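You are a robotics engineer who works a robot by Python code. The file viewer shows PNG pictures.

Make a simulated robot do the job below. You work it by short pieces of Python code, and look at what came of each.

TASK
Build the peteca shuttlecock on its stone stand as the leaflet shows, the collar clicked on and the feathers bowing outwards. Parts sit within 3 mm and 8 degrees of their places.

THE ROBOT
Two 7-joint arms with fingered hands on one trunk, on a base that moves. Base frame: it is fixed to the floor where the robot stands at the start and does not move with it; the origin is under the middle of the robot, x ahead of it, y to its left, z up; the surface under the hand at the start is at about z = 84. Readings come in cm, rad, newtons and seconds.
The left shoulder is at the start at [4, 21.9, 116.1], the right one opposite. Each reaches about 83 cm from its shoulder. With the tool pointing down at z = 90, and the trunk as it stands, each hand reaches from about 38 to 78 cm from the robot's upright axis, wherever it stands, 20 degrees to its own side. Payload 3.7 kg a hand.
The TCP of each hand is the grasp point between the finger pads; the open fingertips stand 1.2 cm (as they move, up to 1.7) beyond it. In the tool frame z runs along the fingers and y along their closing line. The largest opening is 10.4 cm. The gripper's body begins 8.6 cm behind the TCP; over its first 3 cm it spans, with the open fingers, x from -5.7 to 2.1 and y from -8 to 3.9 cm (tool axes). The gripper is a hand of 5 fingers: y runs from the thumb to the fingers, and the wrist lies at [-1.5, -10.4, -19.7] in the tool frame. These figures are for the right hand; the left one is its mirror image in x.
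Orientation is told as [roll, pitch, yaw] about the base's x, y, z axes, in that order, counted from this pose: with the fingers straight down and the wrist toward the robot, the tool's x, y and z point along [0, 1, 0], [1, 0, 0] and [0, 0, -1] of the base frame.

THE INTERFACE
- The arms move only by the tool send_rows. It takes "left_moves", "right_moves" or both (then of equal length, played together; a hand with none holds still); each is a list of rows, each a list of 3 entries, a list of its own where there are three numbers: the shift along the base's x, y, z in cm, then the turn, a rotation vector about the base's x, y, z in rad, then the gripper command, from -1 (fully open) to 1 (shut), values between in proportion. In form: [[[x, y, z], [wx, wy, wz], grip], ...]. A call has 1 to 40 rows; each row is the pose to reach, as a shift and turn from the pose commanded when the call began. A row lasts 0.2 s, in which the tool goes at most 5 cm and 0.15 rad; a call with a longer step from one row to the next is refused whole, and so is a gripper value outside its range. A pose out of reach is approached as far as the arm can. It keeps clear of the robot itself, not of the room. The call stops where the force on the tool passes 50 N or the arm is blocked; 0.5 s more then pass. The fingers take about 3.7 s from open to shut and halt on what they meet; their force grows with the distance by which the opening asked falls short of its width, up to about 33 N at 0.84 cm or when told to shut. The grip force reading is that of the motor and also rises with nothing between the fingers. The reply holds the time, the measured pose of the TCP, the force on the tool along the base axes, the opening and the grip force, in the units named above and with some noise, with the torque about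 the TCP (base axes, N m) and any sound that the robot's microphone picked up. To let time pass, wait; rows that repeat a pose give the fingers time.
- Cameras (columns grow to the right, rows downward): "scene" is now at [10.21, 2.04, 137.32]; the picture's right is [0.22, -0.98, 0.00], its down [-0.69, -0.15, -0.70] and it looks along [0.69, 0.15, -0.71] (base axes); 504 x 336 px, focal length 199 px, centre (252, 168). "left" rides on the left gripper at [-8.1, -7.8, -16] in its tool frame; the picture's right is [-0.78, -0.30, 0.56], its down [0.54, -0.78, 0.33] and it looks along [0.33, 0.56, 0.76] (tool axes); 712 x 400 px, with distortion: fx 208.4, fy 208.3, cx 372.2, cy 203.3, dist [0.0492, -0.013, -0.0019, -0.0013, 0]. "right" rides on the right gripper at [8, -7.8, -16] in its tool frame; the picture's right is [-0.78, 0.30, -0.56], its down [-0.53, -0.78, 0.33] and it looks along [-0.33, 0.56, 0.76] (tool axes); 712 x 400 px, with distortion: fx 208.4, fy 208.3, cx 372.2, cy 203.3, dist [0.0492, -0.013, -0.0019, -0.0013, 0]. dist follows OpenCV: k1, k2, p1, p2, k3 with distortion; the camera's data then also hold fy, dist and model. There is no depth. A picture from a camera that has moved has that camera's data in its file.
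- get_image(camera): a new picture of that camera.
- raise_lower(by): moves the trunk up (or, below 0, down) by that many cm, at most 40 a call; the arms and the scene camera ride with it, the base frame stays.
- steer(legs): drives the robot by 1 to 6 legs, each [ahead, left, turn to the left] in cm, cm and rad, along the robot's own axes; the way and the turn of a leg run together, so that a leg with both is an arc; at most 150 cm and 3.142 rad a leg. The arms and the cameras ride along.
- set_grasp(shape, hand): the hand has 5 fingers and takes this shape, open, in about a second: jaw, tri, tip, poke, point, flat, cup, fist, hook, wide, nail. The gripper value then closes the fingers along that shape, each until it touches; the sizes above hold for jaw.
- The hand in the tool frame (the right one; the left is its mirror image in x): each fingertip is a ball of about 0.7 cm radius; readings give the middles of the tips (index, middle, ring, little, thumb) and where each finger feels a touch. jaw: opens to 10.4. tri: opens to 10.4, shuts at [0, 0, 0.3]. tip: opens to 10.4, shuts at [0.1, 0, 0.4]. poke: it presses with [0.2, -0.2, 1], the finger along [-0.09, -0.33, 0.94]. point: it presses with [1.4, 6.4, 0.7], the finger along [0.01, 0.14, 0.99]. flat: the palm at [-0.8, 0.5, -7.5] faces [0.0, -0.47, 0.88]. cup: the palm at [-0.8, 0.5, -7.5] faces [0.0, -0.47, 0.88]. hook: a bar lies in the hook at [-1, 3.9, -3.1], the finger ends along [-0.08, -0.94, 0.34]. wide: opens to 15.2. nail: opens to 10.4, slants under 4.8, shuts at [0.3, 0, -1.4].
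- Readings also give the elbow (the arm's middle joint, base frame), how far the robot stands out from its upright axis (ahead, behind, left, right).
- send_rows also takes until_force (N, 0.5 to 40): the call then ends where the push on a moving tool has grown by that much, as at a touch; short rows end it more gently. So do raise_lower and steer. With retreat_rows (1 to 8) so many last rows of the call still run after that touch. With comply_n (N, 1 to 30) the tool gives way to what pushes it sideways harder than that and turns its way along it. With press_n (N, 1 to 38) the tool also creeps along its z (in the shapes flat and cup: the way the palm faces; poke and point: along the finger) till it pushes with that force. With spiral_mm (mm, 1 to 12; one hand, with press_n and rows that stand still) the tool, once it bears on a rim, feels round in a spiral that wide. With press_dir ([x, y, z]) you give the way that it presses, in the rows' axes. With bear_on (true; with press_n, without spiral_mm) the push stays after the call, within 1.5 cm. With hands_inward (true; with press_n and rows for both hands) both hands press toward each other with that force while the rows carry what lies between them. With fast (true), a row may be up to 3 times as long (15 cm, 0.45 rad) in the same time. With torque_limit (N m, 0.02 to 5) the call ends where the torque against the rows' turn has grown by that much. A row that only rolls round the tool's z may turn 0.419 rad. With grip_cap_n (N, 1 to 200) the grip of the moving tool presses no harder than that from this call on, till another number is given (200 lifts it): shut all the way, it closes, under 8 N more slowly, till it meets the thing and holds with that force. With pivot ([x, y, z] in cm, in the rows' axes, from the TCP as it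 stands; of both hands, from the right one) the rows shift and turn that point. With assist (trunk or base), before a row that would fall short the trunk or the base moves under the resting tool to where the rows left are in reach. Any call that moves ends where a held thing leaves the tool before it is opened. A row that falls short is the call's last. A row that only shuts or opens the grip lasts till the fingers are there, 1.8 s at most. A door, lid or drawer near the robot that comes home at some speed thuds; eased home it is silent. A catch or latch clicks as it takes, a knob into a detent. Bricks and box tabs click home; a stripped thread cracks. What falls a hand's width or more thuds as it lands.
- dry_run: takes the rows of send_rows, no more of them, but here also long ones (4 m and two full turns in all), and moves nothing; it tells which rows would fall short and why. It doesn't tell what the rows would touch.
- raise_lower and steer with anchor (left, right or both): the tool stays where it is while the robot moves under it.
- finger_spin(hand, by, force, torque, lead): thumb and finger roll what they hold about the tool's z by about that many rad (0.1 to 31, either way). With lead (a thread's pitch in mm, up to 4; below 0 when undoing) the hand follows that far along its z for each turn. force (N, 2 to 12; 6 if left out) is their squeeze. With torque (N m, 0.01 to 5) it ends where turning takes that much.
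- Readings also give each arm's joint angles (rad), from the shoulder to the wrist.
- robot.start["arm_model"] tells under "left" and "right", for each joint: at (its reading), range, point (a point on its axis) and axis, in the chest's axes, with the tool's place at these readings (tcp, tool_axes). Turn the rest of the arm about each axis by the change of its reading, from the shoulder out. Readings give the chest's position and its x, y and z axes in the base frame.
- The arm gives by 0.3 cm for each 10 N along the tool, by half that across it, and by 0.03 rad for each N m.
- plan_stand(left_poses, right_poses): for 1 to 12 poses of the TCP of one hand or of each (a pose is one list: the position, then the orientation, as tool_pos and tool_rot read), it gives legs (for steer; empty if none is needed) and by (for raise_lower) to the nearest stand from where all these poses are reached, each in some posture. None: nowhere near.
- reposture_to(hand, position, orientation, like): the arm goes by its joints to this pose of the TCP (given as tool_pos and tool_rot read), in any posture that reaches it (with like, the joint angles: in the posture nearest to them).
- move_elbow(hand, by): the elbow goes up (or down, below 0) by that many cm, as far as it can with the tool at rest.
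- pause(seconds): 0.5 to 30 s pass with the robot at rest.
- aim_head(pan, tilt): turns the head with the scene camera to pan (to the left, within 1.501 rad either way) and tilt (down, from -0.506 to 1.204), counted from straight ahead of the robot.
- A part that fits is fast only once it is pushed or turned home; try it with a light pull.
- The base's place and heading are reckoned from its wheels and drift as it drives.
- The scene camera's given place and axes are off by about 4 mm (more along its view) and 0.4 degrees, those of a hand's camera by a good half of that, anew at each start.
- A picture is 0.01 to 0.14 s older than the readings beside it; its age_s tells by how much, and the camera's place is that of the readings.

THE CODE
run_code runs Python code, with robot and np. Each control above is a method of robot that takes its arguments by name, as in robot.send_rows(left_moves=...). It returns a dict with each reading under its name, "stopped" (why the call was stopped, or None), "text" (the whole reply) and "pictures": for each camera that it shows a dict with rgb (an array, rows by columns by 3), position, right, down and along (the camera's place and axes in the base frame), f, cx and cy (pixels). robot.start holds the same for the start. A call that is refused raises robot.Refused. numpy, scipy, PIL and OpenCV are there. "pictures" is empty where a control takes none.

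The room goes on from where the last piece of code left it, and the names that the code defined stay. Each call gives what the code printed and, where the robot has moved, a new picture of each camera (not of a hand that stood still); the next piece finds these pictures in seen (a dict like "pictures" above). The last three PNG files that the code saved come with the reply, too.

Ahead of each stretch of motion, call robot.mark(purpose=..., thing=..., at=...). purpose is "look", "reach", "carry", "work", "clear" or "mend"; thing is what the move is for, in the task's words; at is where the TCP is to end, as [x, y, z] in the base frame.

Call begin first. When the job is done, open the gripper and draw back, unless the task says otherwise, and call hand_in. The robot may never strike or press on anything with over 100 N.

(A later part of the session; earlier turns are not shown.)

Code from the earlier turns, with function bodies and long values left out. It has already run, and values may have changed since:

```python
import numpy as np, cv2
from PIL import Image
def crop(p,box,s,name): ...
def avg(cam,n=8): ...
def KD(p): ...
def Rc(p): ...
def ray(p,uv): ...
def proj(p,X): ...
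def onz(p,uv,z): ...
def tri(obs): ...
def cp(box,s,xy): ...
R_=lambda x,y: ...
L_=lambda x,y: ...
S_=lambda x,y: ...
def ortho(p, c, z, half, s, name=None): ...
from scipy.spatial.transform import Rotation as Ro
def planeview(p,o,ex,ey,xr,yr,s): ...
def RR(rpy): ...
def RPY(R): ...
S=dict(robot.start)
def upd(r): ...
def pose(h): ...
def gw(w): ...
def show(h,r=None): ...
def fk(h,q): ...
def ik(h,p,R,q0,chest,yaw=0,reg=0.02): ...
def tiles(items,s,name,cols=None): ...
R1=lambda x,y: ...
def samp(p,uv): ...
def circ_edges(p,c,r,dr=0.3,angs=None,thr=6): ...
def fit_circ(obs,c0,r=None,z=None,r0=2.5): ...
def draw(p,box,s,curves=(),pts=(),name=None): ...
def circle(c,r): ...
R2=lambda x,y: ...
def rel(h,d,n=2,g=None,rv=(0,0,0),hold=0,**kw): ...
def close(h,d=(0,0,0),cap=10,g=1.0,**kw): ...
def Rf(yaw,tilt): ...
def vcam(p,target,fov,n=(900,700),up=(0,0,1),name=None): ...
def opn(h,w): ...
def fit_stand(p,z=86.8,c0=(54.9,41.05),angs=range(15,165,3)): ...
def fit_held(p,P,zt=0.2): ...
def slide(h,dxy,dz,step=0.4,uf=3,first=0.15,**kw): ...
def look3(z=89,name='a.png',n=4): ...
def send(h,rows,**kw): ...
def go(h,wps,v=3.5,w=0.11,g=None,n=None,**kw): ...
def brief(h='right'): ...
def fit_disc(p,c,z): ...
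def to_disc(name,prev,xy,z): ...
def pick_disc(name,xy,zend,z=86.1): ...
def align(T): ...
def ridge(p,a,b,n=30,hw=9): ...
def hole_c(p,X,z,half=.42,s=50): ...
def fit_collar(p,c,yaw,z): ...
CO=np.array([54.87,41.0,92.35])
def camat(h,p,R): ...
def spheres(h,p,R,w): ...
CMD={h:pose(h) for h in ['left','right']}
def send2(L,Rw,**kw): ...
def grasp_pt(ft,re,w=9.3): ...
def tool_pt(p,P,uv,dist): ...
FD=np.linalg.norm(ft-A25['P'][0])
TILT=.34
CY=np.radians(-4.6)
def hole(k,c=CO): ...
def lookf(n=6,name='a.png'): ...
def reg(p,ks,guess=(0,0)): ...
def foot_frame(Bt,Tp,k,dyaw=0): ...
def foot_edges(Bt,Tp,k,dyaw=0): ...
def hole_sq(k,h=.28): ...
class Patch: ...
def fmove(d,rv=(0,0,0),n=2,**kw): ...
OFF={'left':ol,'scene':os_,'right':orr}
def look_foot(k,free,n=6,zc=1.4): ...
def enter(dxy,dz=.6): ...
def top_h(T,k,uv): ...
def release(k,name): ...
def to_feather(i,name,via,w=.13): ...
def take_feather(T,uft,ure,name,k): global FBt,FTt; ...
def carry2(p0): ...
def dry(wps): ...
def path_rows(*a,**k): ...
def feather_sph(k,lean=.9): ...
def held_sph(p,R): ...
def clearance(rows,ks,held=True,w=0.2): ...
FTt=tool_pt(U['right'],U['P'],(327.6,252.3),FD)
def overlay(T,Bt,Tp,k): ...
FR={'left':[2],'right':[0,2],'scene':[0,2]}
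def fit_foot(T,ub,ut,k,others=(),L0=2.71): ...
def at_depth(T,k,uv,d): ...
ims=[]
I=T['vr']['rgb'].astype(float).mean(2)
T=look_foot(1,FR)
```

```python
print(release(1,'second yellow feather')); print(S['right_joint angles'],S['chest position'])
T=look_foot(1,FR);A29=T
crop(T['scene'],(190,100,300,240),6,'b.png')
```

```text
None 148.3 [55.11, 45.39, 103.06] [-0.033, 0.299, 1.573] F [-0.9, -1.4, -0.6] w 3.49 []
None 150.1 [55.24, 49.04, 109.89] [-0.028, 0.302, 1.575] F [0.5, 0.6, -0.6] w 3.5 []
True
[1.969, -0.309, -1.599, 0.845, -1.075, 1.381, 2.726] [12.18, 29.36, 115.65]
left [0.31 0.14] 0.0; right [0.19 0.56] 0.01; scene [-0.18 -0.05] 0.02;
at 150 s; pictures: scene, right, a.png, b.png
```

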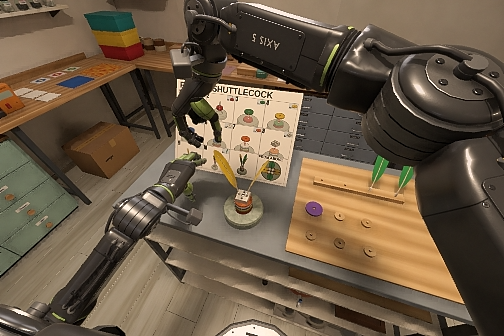

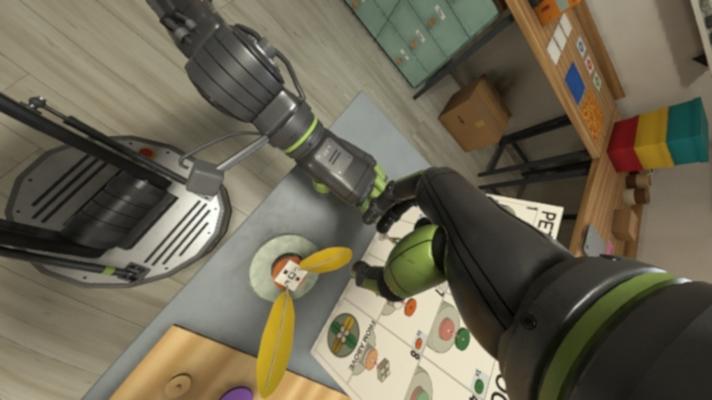

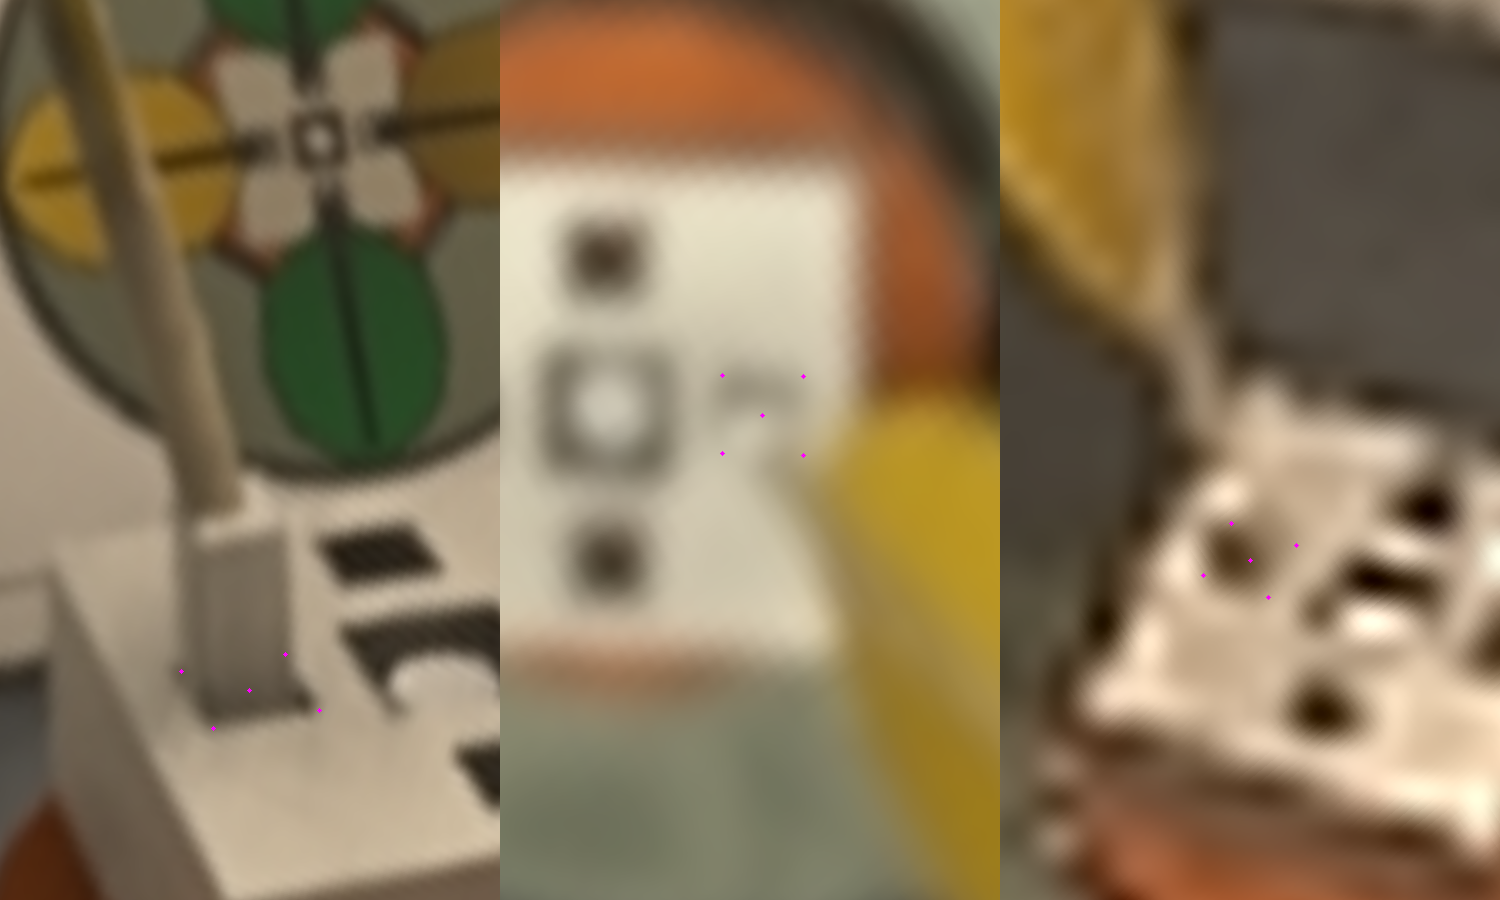

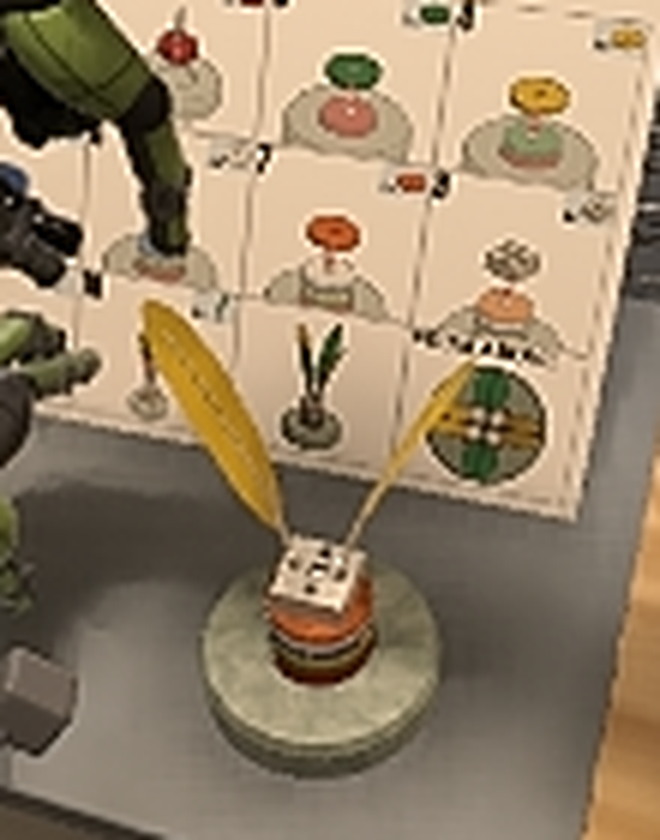

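```python
via=[((57,45,112.3),Rf(-4.55,.32)),((61,31,112),Rf(-3.3,.34)),((65,20,108),Rf(-1.9,.37)),((70,12.5,103.5),Rf(-.6,.42))]
rows=path_rows('right',via,start=CMD['right'],n=40);c=clearance(rows,[-1,1],held=False,w=3.5);print(c[:,0].round(1),c[:,1].min())
if c[:,0].min()>1.0: T=to_feather(3,'first green feather',via,w=.135)
```

```text
[ 2.5  2.8  3.2  4.1  5.2  6.1  5.3  4.5  4.   3.7  3.8  4.1  4.5  4.9  5.5  5.8  6.   6.5  7.2  8.2  9.3 10.5 11.8 13.1 14.4 14.9 15.4 15.9 16.5
 17.  17.5 18.1 18.7 19.3 20.  20.7 21.4 22.1 22.7 23.1] 6.873083088565313
39 every row is in reach
right fingertips at the last pose, as now bent (base frame): [[77.5, 3.2, 98.2], [77.4, 1.4, 98.3], [77.1, -0.2, 104.9], [77.2, -1.3, 105.5], [73.1, 2.6, 100.4]]
stopped None | t 158.8
   right tool_pos [75.44, 2.38, 99.43]
   right tool_rot [0.0, 0.464, -0.07]
   right ft_force [-0.6, 0.8, -0.1]
   right torque [0.02, 0.0, 0.04]
   right width 3.5
   right grasp_force 0.1
   right fingertips [[0.89, 2.4, 0.4], [-0.86, 2.4, 0.36], [-2.43, -0.73, -5.6], [-3.6, -0.84, -6.26], [0.02, -2.48, 0.31]]
   right joint angles [1.728, 0.408, -1.74, 0.634, -1.452, 1.447, -2.848]
[[273.25 595.96]
 [775.91 170.73]]
at 159 s; pictures: scene, right, a.png
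```

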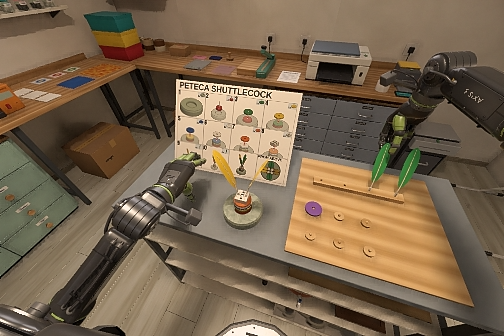

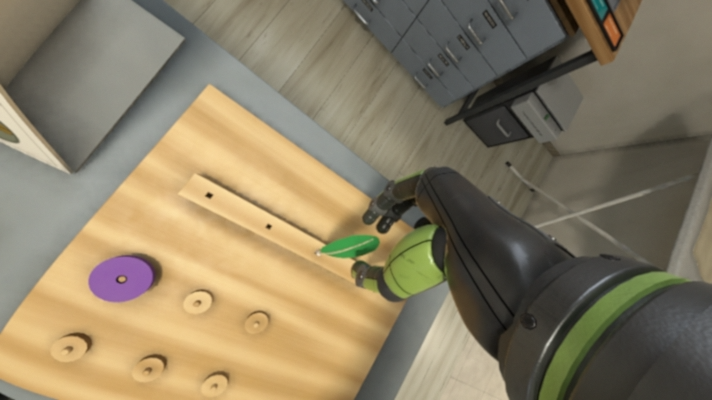

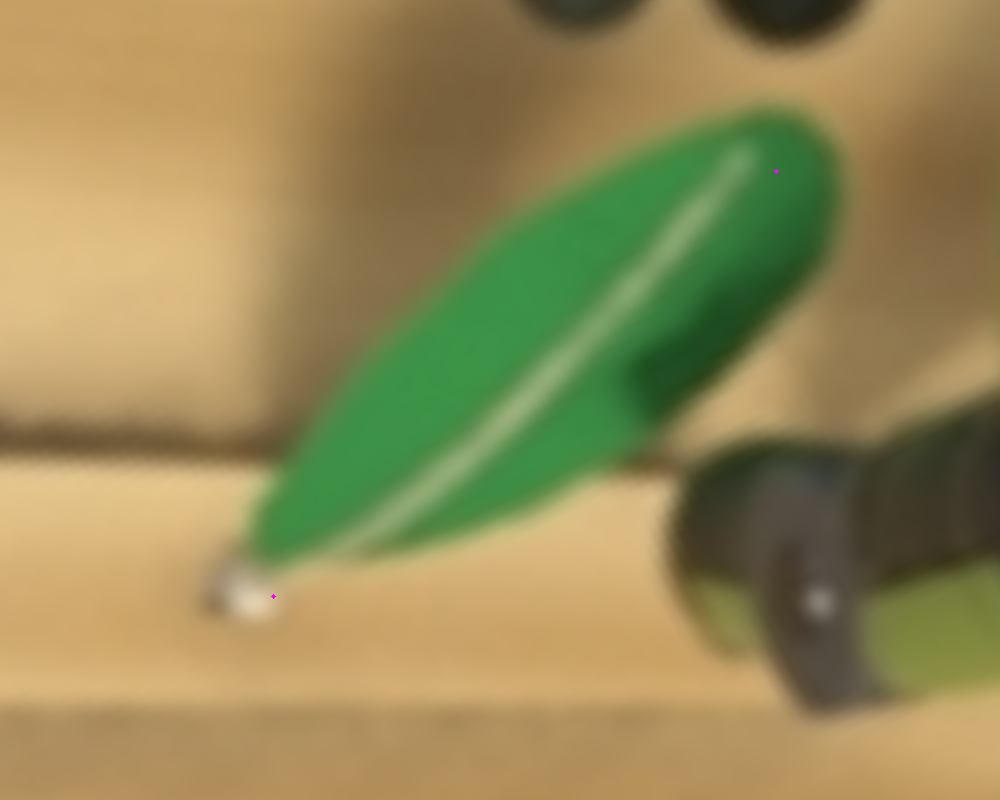

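```python
FBt=np.array([0.03,1.67,12.76])
U=take_feather(T,(252,598),(744,153),'first green feather',0)
```

```text
[70.46  3.03 87.35] [ 76.01   2.64 100.55] [74.08  2.78 96.96]
None 160.1 [74.15, 2.72, 96.94] [0.0, 0.464, -0.072] F [-0.1, -0.5, 0.4] w 1.84 []
None 161.6 [74.14, 2.74, 96.92] [0.0, 0.464, -0.072] F [-0.5, -0.5, 0.7] w 0.16 ['right_touch: [[0.89, 0.0, 0.45], [-0.97, 0.01, 0.34], -, -, [0.09, -0.27, 0.23]]']
None 162.8 [74.19, 2.77, 99.33] [0.001, 0.462, -0.071] F [0.7, 0.6, -1.0] w 0.08 ['right_touch: [[0.94, -0.16, 0.37], [-0.82, 0.04, 0.34], -, -, [0.17, -0.15, 0.24]]']
at 163 s; pictures: scene, right, b.png
```

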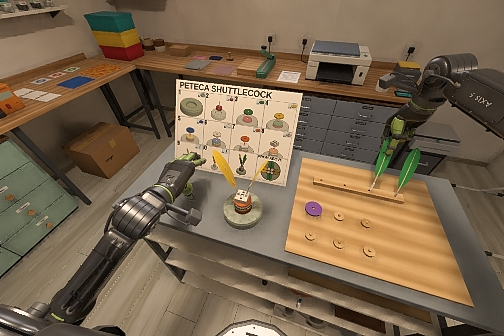

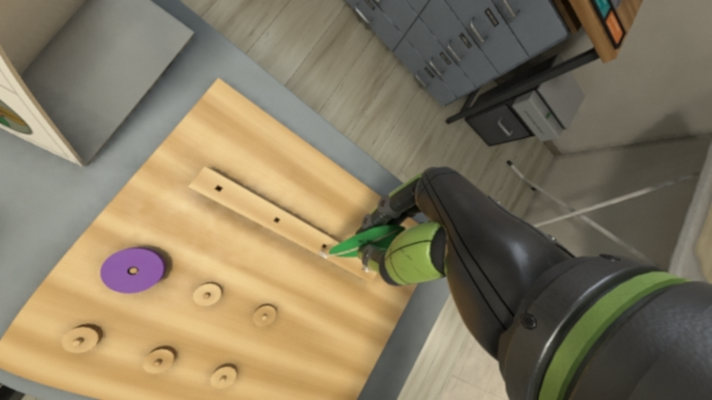

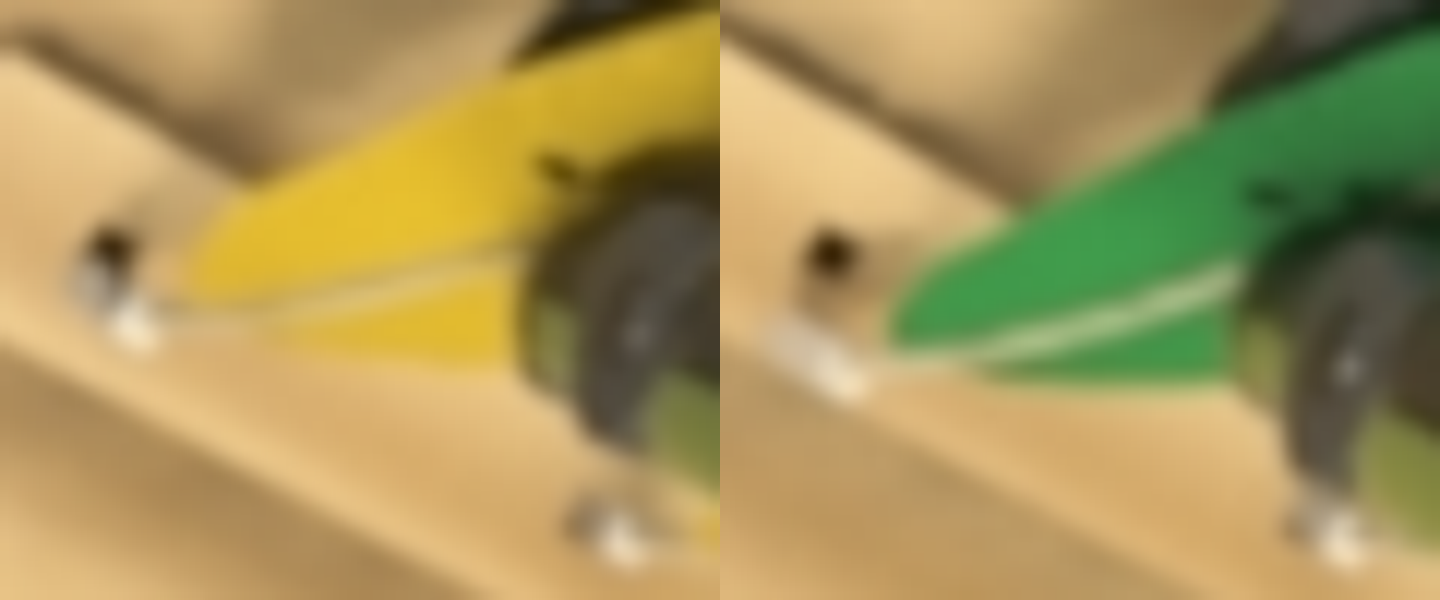

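```python
def aim(U,uv,k,dyaw=0):
    global FTt,FBt
    FTt=tool_pt(U['right'],U['P'],uv,FD);a=np.array([0.03,.76,10.2-.35]);b=FTt-[0,0,.35];a/=np.linalg.norm(a);b/=np.linalg.norm(b)
    Q=Ro.from_rotvec(np.cross(a,b)).as_matrix();FBt=FTt+2.72*Q@np.array([0,np.sin(TILT),np.cos(TILT)]);print(FTt,FBt,np.cross(a,b))
    return Rf(CY+k*np.pi/2+dyaw,TILT)@Q.T
Rg=aim(U,(324.7,256.2),0);tg=hole(0)+[0,0.05,.9]-Rg@FBt;p0=CMD['right'][0];print(tg)
w_=[(p0+[-3,2,2.5],Rf(-.08,.42)),((66,28,106.3),Rg),(tg+[5.5,-2,1.0],Rg),(tg+[2,-.2,.7],Rg),(tg,Rg)]
rows=path_rows('right',w_,v=2.6,w=.135,start=CMD['right']);c=clearance(rows,[-1,1]);print(c.T.round(1))
d=robot.dry_run(right_moves=rows);print(d['text'][:400])
if d['text'].startswith('every row') and c[:,0].min()>1:
    send('right',rows); show('right')
    T=lookf()
```

```text
[ 0.22  0.28 10.22] [ 0.28  1.07 12.82] [ 0.05  0.02 -0.  ]
[ 58.6   40.73 105.84]
[[29.7 28.4 27.  25.5 24.  22.4 20.9 19.1 16.8 14.6 12.6 10.8  9.4  8.2  7.3  7.   6.7  5.4  4.3  3.6]
 [45.7 44.9 43.7 42.3 40.6 38.8 36.9 34.9 33.  31.  28.5 26.  23.6 21.  18.5 16.4 14.7 13.1 12.5 12.3]
 [34.5 32.8 30.9 28.9 26.7 24.4 22.  19.5 17.1 14.7 12.5 10.5  8.7  7.2  6.   5.1  4.3  2.5  1.   0.7]
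 [48.8 47.7 46.  44.1 42.1 39.9 37.5 34.9 32.2 29.5 26.9 24.4 21.9 19.2 16.6 14.2 12.5 11.2 10.9 10.5]]
every row is in reach
right fingertips at the last pose, as now bent (base frame): [[58.9, 41.6, 105.4], [59.0, 39.9, 105.5], [59.8, 38.2, 112.3], [59.7, 37.1, 112.8], [57.8, 40.8, 105.9]]
stopped None | t 167.8
   right tool_pos [58.71, 40.79, 105.76]
   right tool_rot [-0.02, 0.289, -0.081]
   right ft_force [0.3, -0.5, -0.3]
   right torque [-0.03, 0.0, 0.04]
   right width 0.13
   right grasp_force 5.6
   right fingertips [[0.93, 0.44, 0.41], [-0.92, 0.57, 0.3], [-2.5, -0.46, -6.46], [-3.77, -0.61, -6.99], [0.01, -0.84, 0.2]]
   right joint angles [1.927, -0.08, -1.634, 1.267, -1.562, 1.553, -1.728]
  >> right_touch: [[0.92, -0.01, 0.41], [-0.93, 0.05, 0.27], -, -, [0.07, -0.18, 0.31]]
at 168 s; pictures: scene, right, a.png
```

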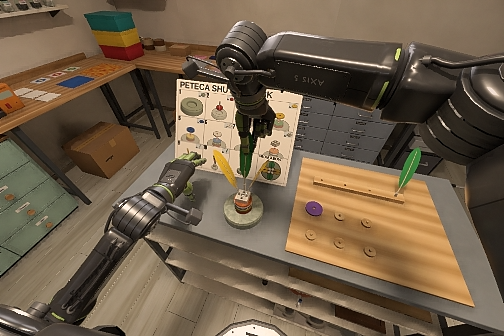

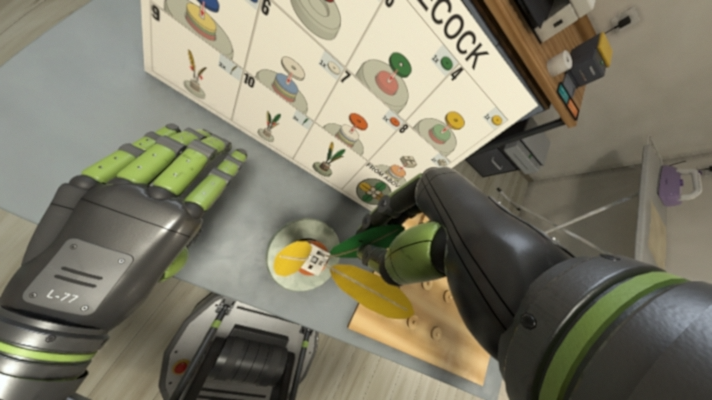

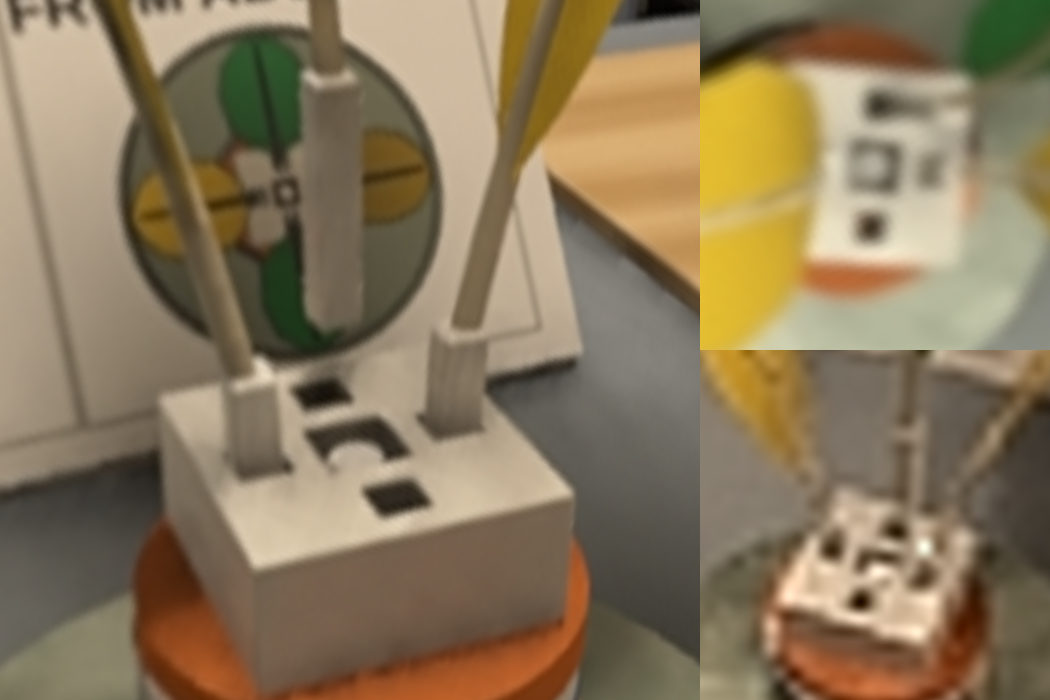

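```python
OFF['right']=(onz(T['vr'],(175,166),CO[2])-CO)[:2]
FR={'left':[0,2],'right':[2],'scene':[2]}
T=look_foot(0,FR,zc=1.7)
tiles([(U['right'],(305,225,365,275)),(T['right'],(305,225,365,275))],12,'c.png')
pp,Rr=T['P'];print('kin',pp+Rr@FBt-np.r_[OFF['right'],0]-hole(0))
```

```text
left [0.18 0.12] 0.04; right [ 0.16 -0.02] 0.0; scene [-0.21 -0.08] 0.0; 
kin [-0.02  0.12  0.81]
at 168 s; pictures: a.png, c.png
```

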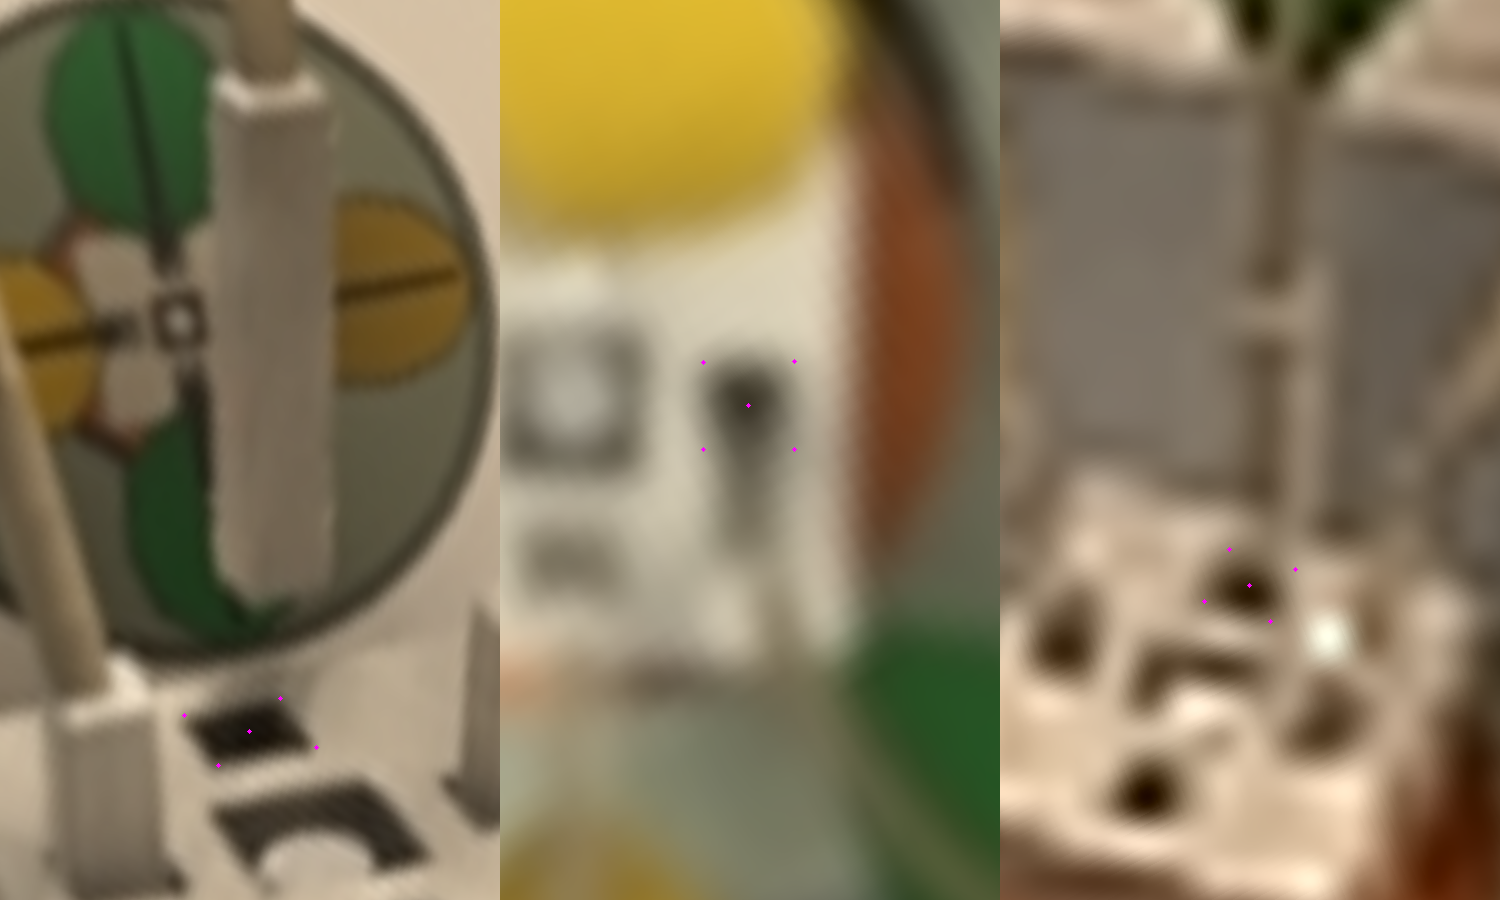

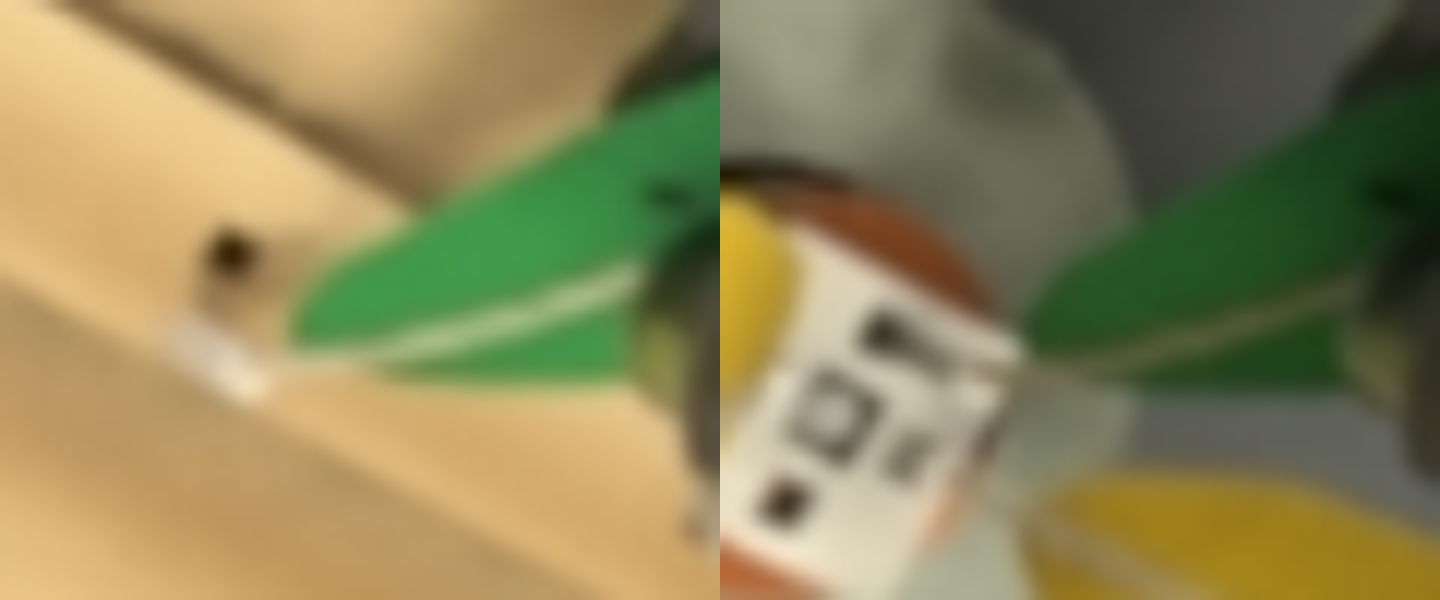

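```python
X,e=tri([(T['vl'],(272,90)),(T['vr'],(243,598))]);print(X-hole(0),e)
for db in [-.1,0,.1]:
    B_=at_depth(T,0,(271,585),db);print(db,B_-hole(0),np.linalg.norm(B_-X).round(2),proj(T['vr'],B_))
fmove((0,.12,-.58)); brief(); T=look_foot(0,{'left':[2],'right':[2],'scene':[2]})
```

```text
[-0.07 -0.09  3.69] [array([-1. ,  0.3]), array([-0.2,  0.9])]
-0.1 [-0.14 -0.06  0.95] 2.74 [227.29 459.11]
0 [-0.05 -0.1   0.9 ] 2.79 [242.88 462.22]
0.1 [ 0.04 -0.15  0.85] 2.85 [258.41 465.31]
None 168.5 [58.61, 40.83, 105.39] [-0.02, 0.289, -0.081] F [0.3, -0.2, 0.4] w 0.13 ['right_touch: [[0.8, -0.04, 0.37], [-0.89, -0.03, 0.31], -, -, [0.07, -0.33, 0.32]]']
left [0.13 0.14] 0.0; right [-0.   -0.06] 0.0; scene [-0.22 -0.08] 0.0;
at 169 s; pictures: scene, right, a.png
```

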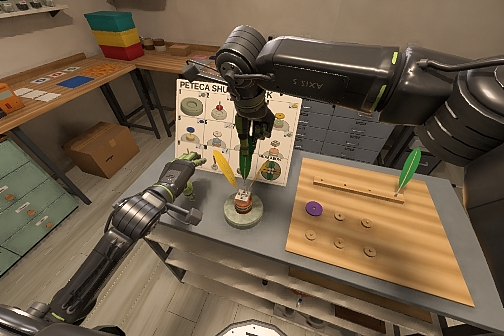

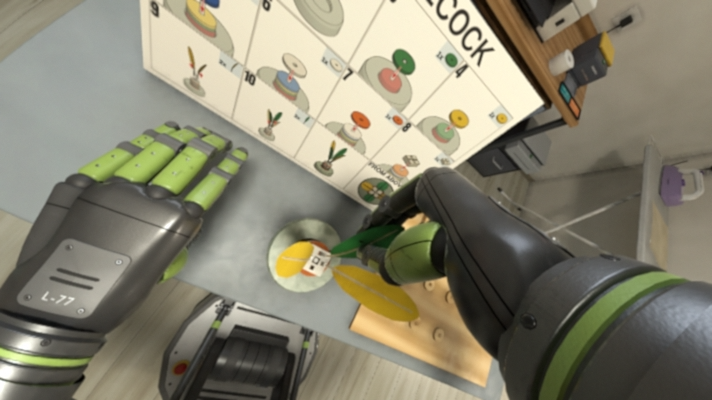

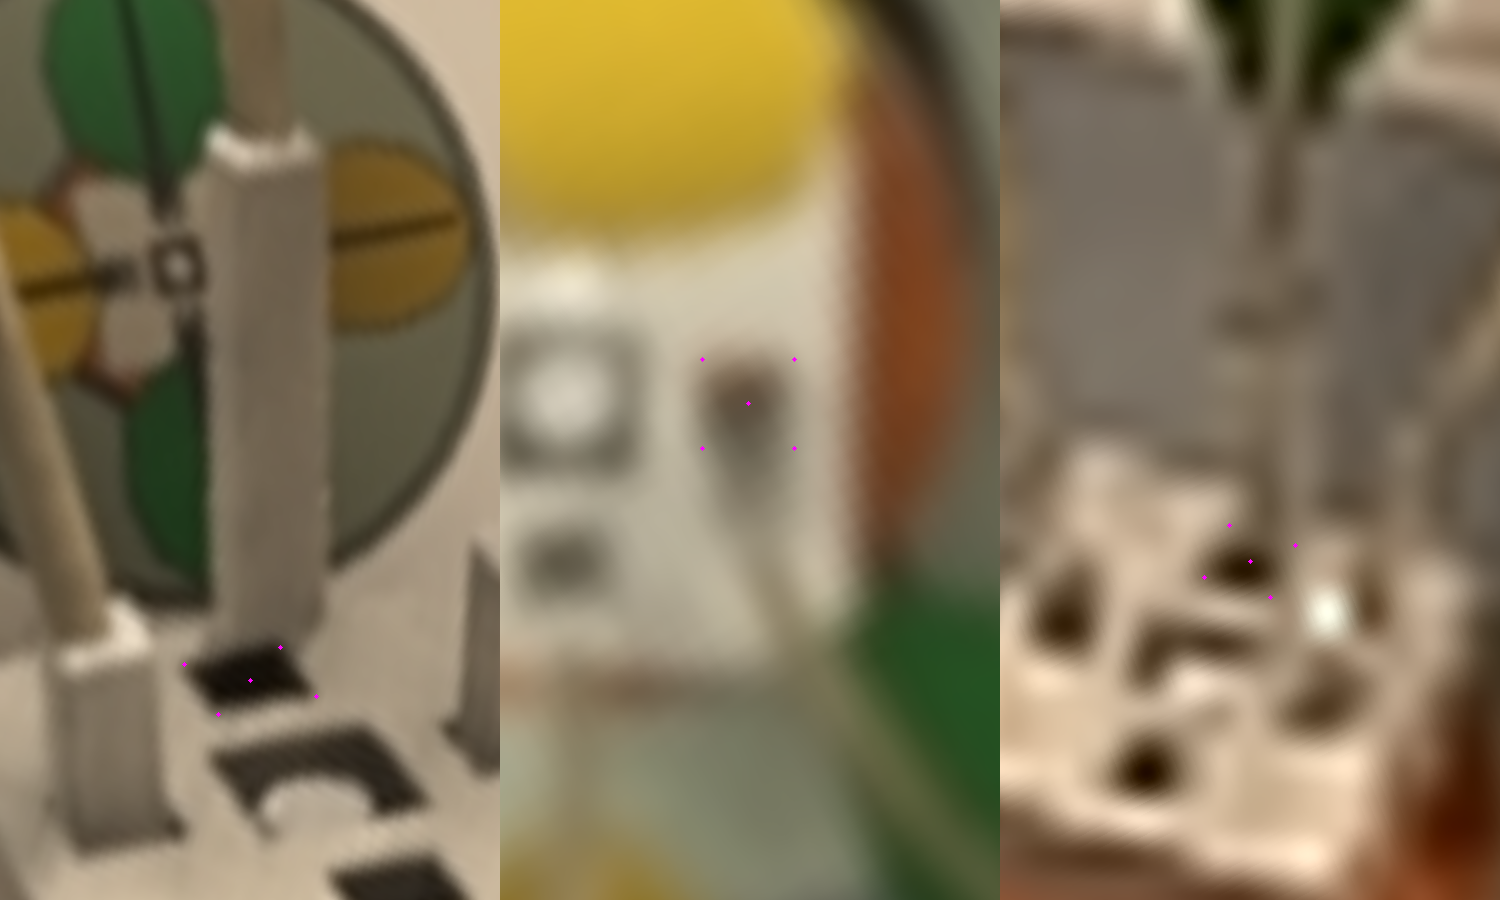

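```python
FR={'left':[2],'right':[2],'scene':[2]}
fmove((0,.1,-.1),n=1); brief(); T=look_foot(0,FR)
```

```text
None 169.0 [58.57, 40.95, 105.19] [-0.02, 0.289, -0.081] F [-0.2, -0.5, 0.3] w 0.13 ['right_touch: [[0.8, -0.04, 0.39], [-0.9, 0.1, 0.3], -, -, [0.08, -0.27, 0.26]]']
left [0.14 0.15] 0.0; right [0.05 0.03] 0.0; scene [-0.23 -0.07] 0.0;
at 169 s; pictures: scene, a.png
```

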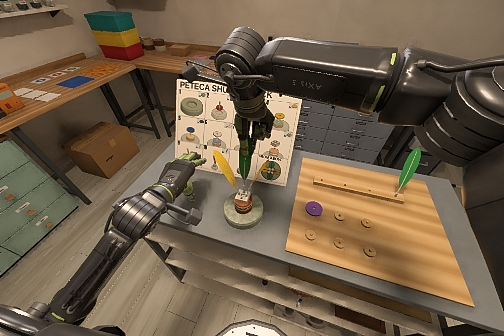

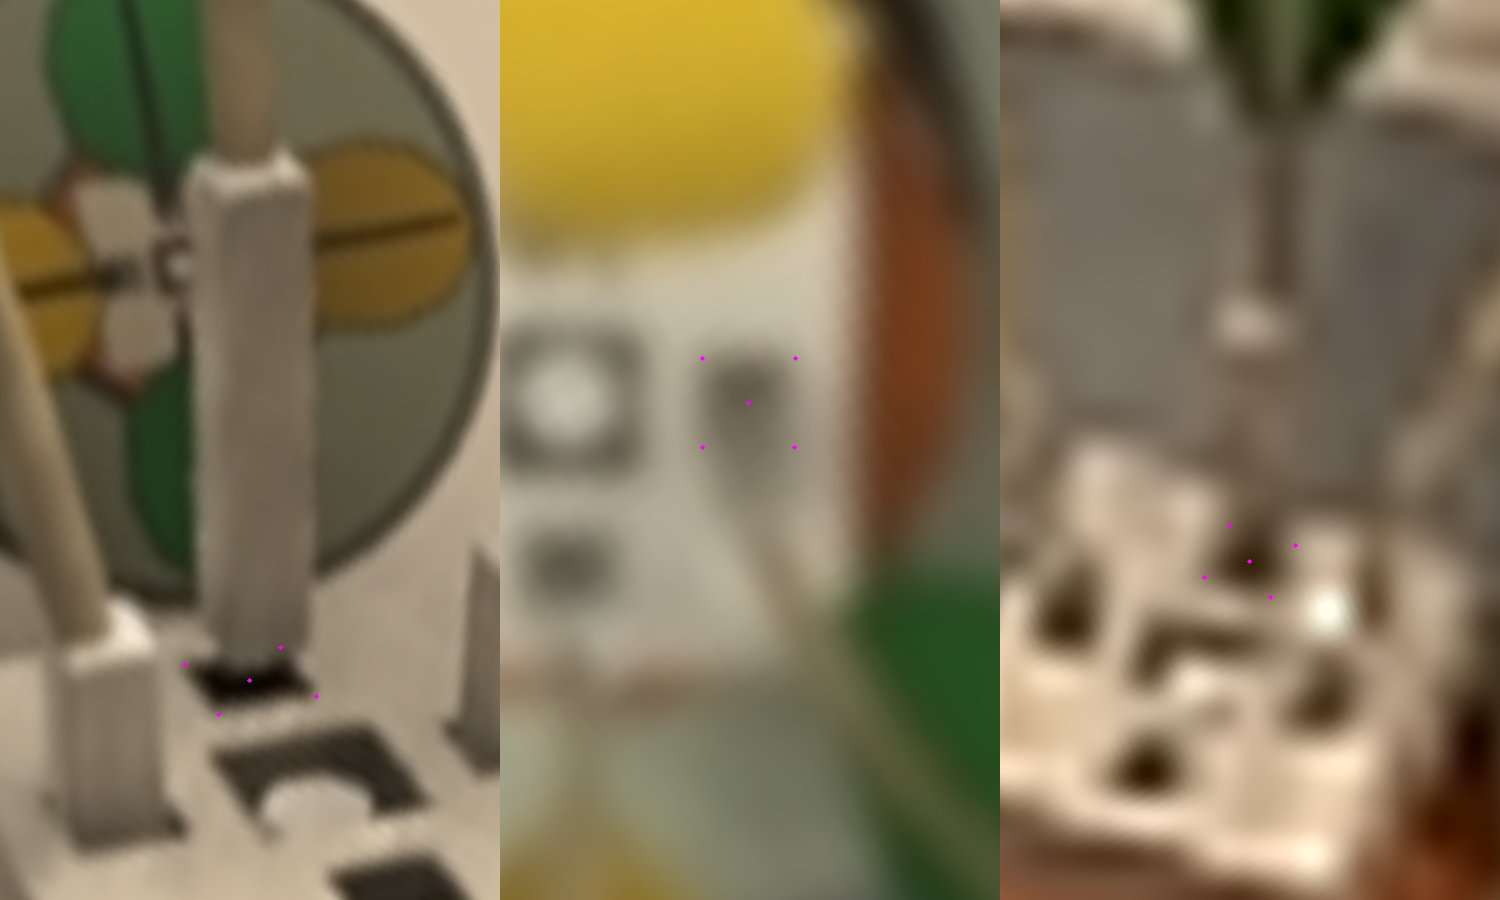

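```python
enter((0,.01),.55); brief(); T=look_foot(0,FR)
```

```text
None 170.0 [58.67, 40.79, 104.7] [-0.02, 0.289, -0.081] F [0.4, 0.6, -0.3] w 0.13 ['right_touch: [[0.84, -0.14, 0.35], [-0.88, 0.01, 0.32], -, -, [0.07, -0.3, 0.24]]']
left [0.14 0.14] 0.0; right [ 0.06 -0.02] 0.0; scene [-0.22 -0.08] 0.0;
at 170 s; pictures: scene, right, a.png
```

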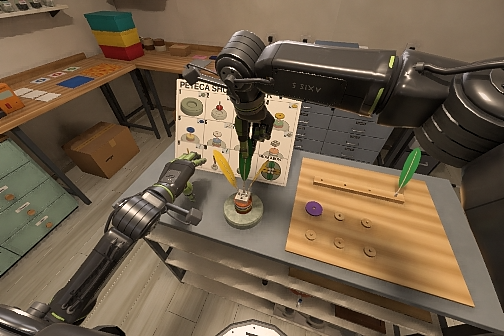

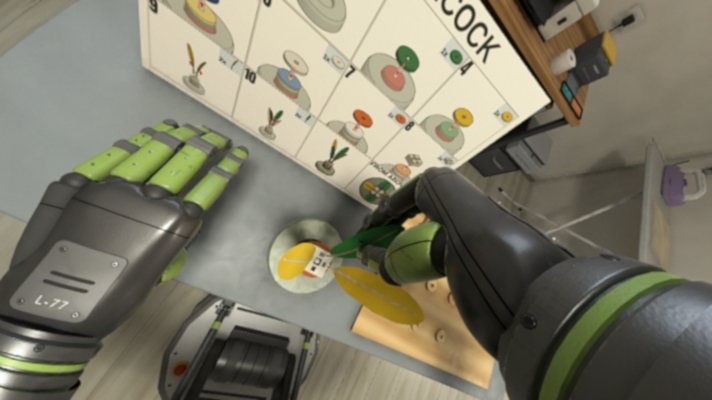

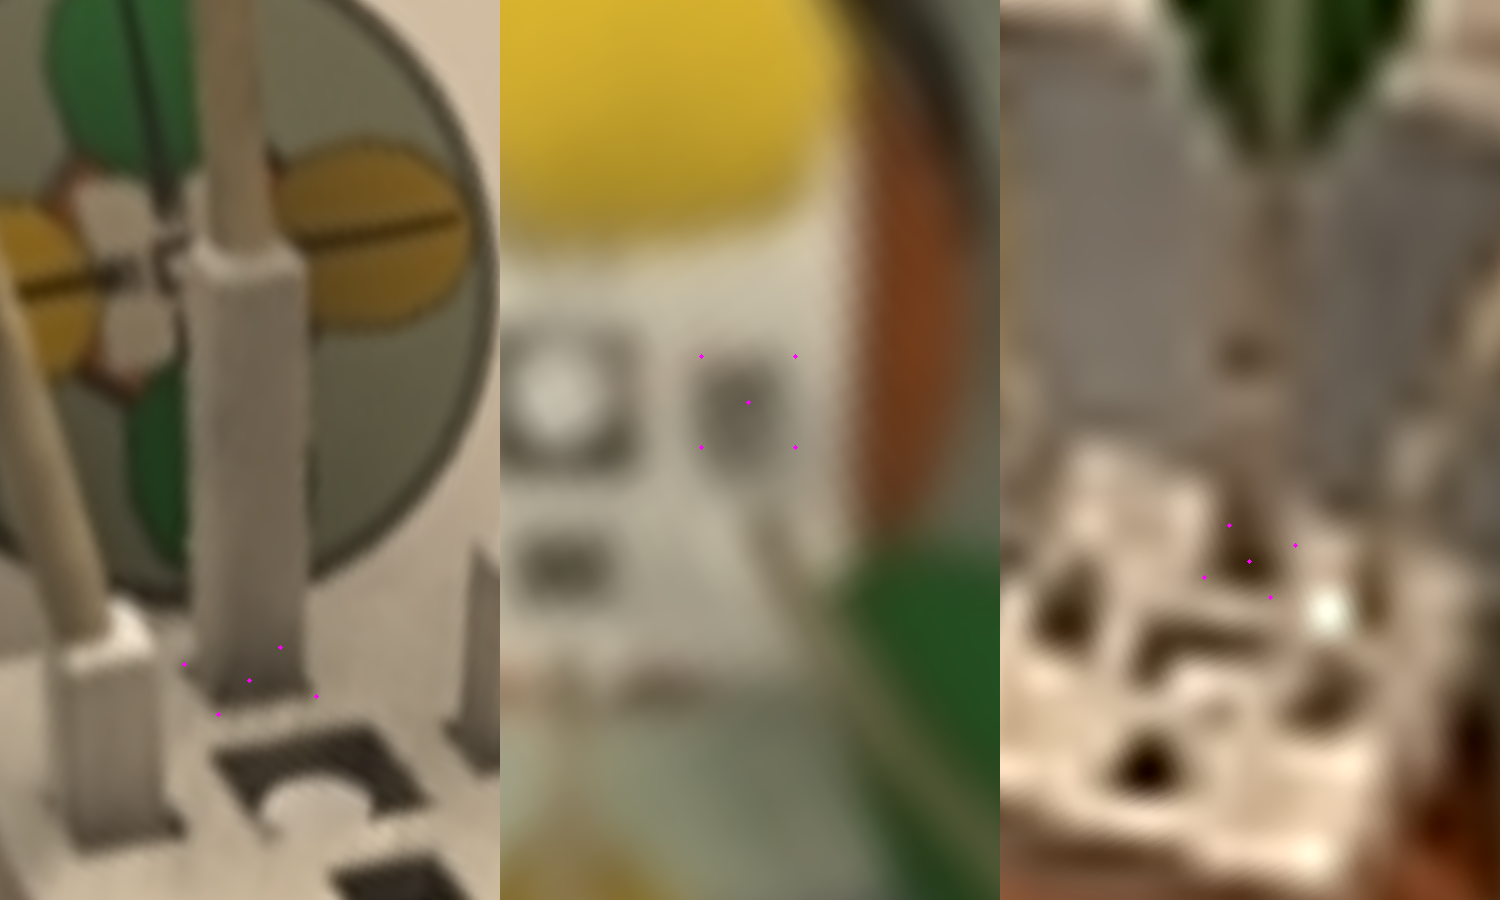

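```python
print(top_h(T,0,(246,260)))
fmove((0,0,-1.45),n=6,until_force=3); brief(); T=look_foot(0,FR)
print([(v,top_h(T,0,(250,v))[2].round(2)) for v in [450,480,500]])
```

```text
[0.01 0.02 2.48]
None 171.7 [58.61, 40.95, 103.3] [-0.018, 0.288, -0.08] F [0.1, 0.0, 1.3] w 0.03 ['right_touch: [[0.88, -0.08, 0.38], [-0.95, -0.08, 0.29], -, -, [0.08, -0.33, 0.28]]']
left [0.12 0.15] 0.0; right [-0.05  0.07] 0.0; scene [-0.24 -0.04] 0.0; 
[(450, np.float64(1.4)), (480, np.float64(1.22)), (500, np.float64(1.1))]
at 172 s; pictures: scene, right, a.png
```

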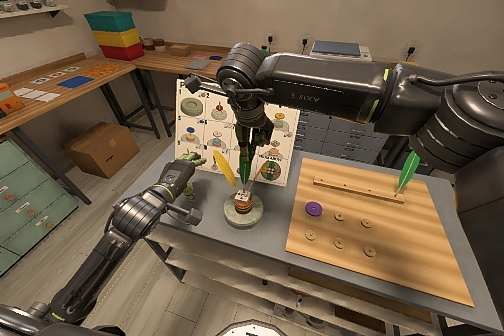

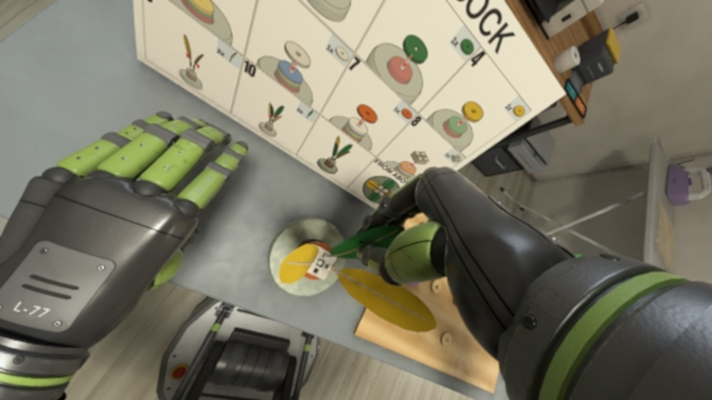

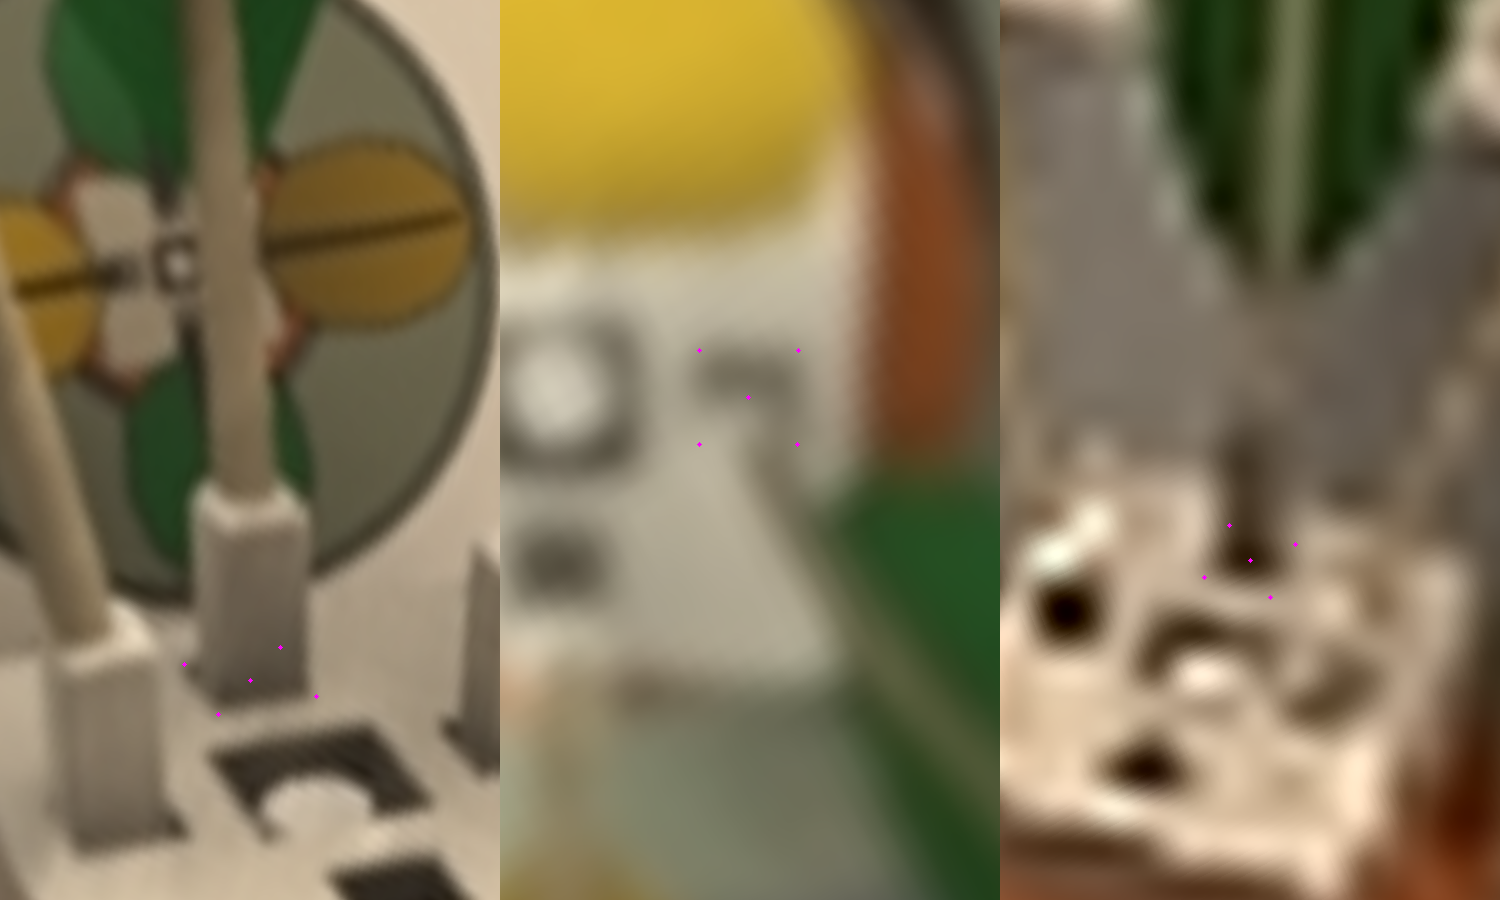

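```python
ok=release(0,'first green feather')
via=[((65,33,110.5),Rf(-.08,.32)),((69.5,14,105),Rf(-.1,.42))]
rows=path_rows('right',via,start=CMD['right'],n=20);c=clearance(rows,[-1,0,1],held=False,w=3.5);print(c[:,0].round(1),c[:,1].min())
if ok and c[:,0].min()>1.0: T=to_feather(4,'second green feather',via)
```

```text
None 173.3 [58.58, 41.06, 103.16] [-0.018, 0.29, -0.079] F [-0.3, -0.4, 0.2] w 3.39 []
None 174.9 [62.16, 40.73, 109.91] [-0.018, 0.29, -0.079] F [-0.8, 0.4, 0.4] w 3.39 []
[ 2.3  2.5  3.2  4.2  5.4  6.7  8.   9.2 10.1 11.1 12.2 13.4 14.6 15.8 17.1 18.3 19.6 20.8 21.8 22.3] 15.504198562492288
18 every row is in reach
right fingertips at the last pose, as now bent (base frame): [[76.9, -4.4, 98.2], [76.8, -6.2, 98.2], [76.5, -7.8, 105.0], [76.6, -8.9, 105.6], [72.5, -5.0, 100.5]]
stopped None | t 179.6
   right tool_pos [74.89, -5.29, 99.62]
   right tool_rot [-0.002, 0.455, -0.079]
   right ft_force [-0.6, -0.2, -0.2]
   right torque [0.02, -0.01, -0.01]
   right width 3.39
   right grasp_force 0.1
   right fingertips [[0.97, 2.44, 0.42], [-0.88, 2.49, 0.49], [-2.5, -0.69, -5.59], [-3.56, -0.8, -6.24], [-0.03, -2.46, 0.29]]
   right joint angles [1.688, 0.504, -1.597, 0.564, -1.571, 1.484, -3.002]
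[[272.67 602.27]
 [776.52 163.08]]
at 180 s; pictures: scene, right, a.png
```

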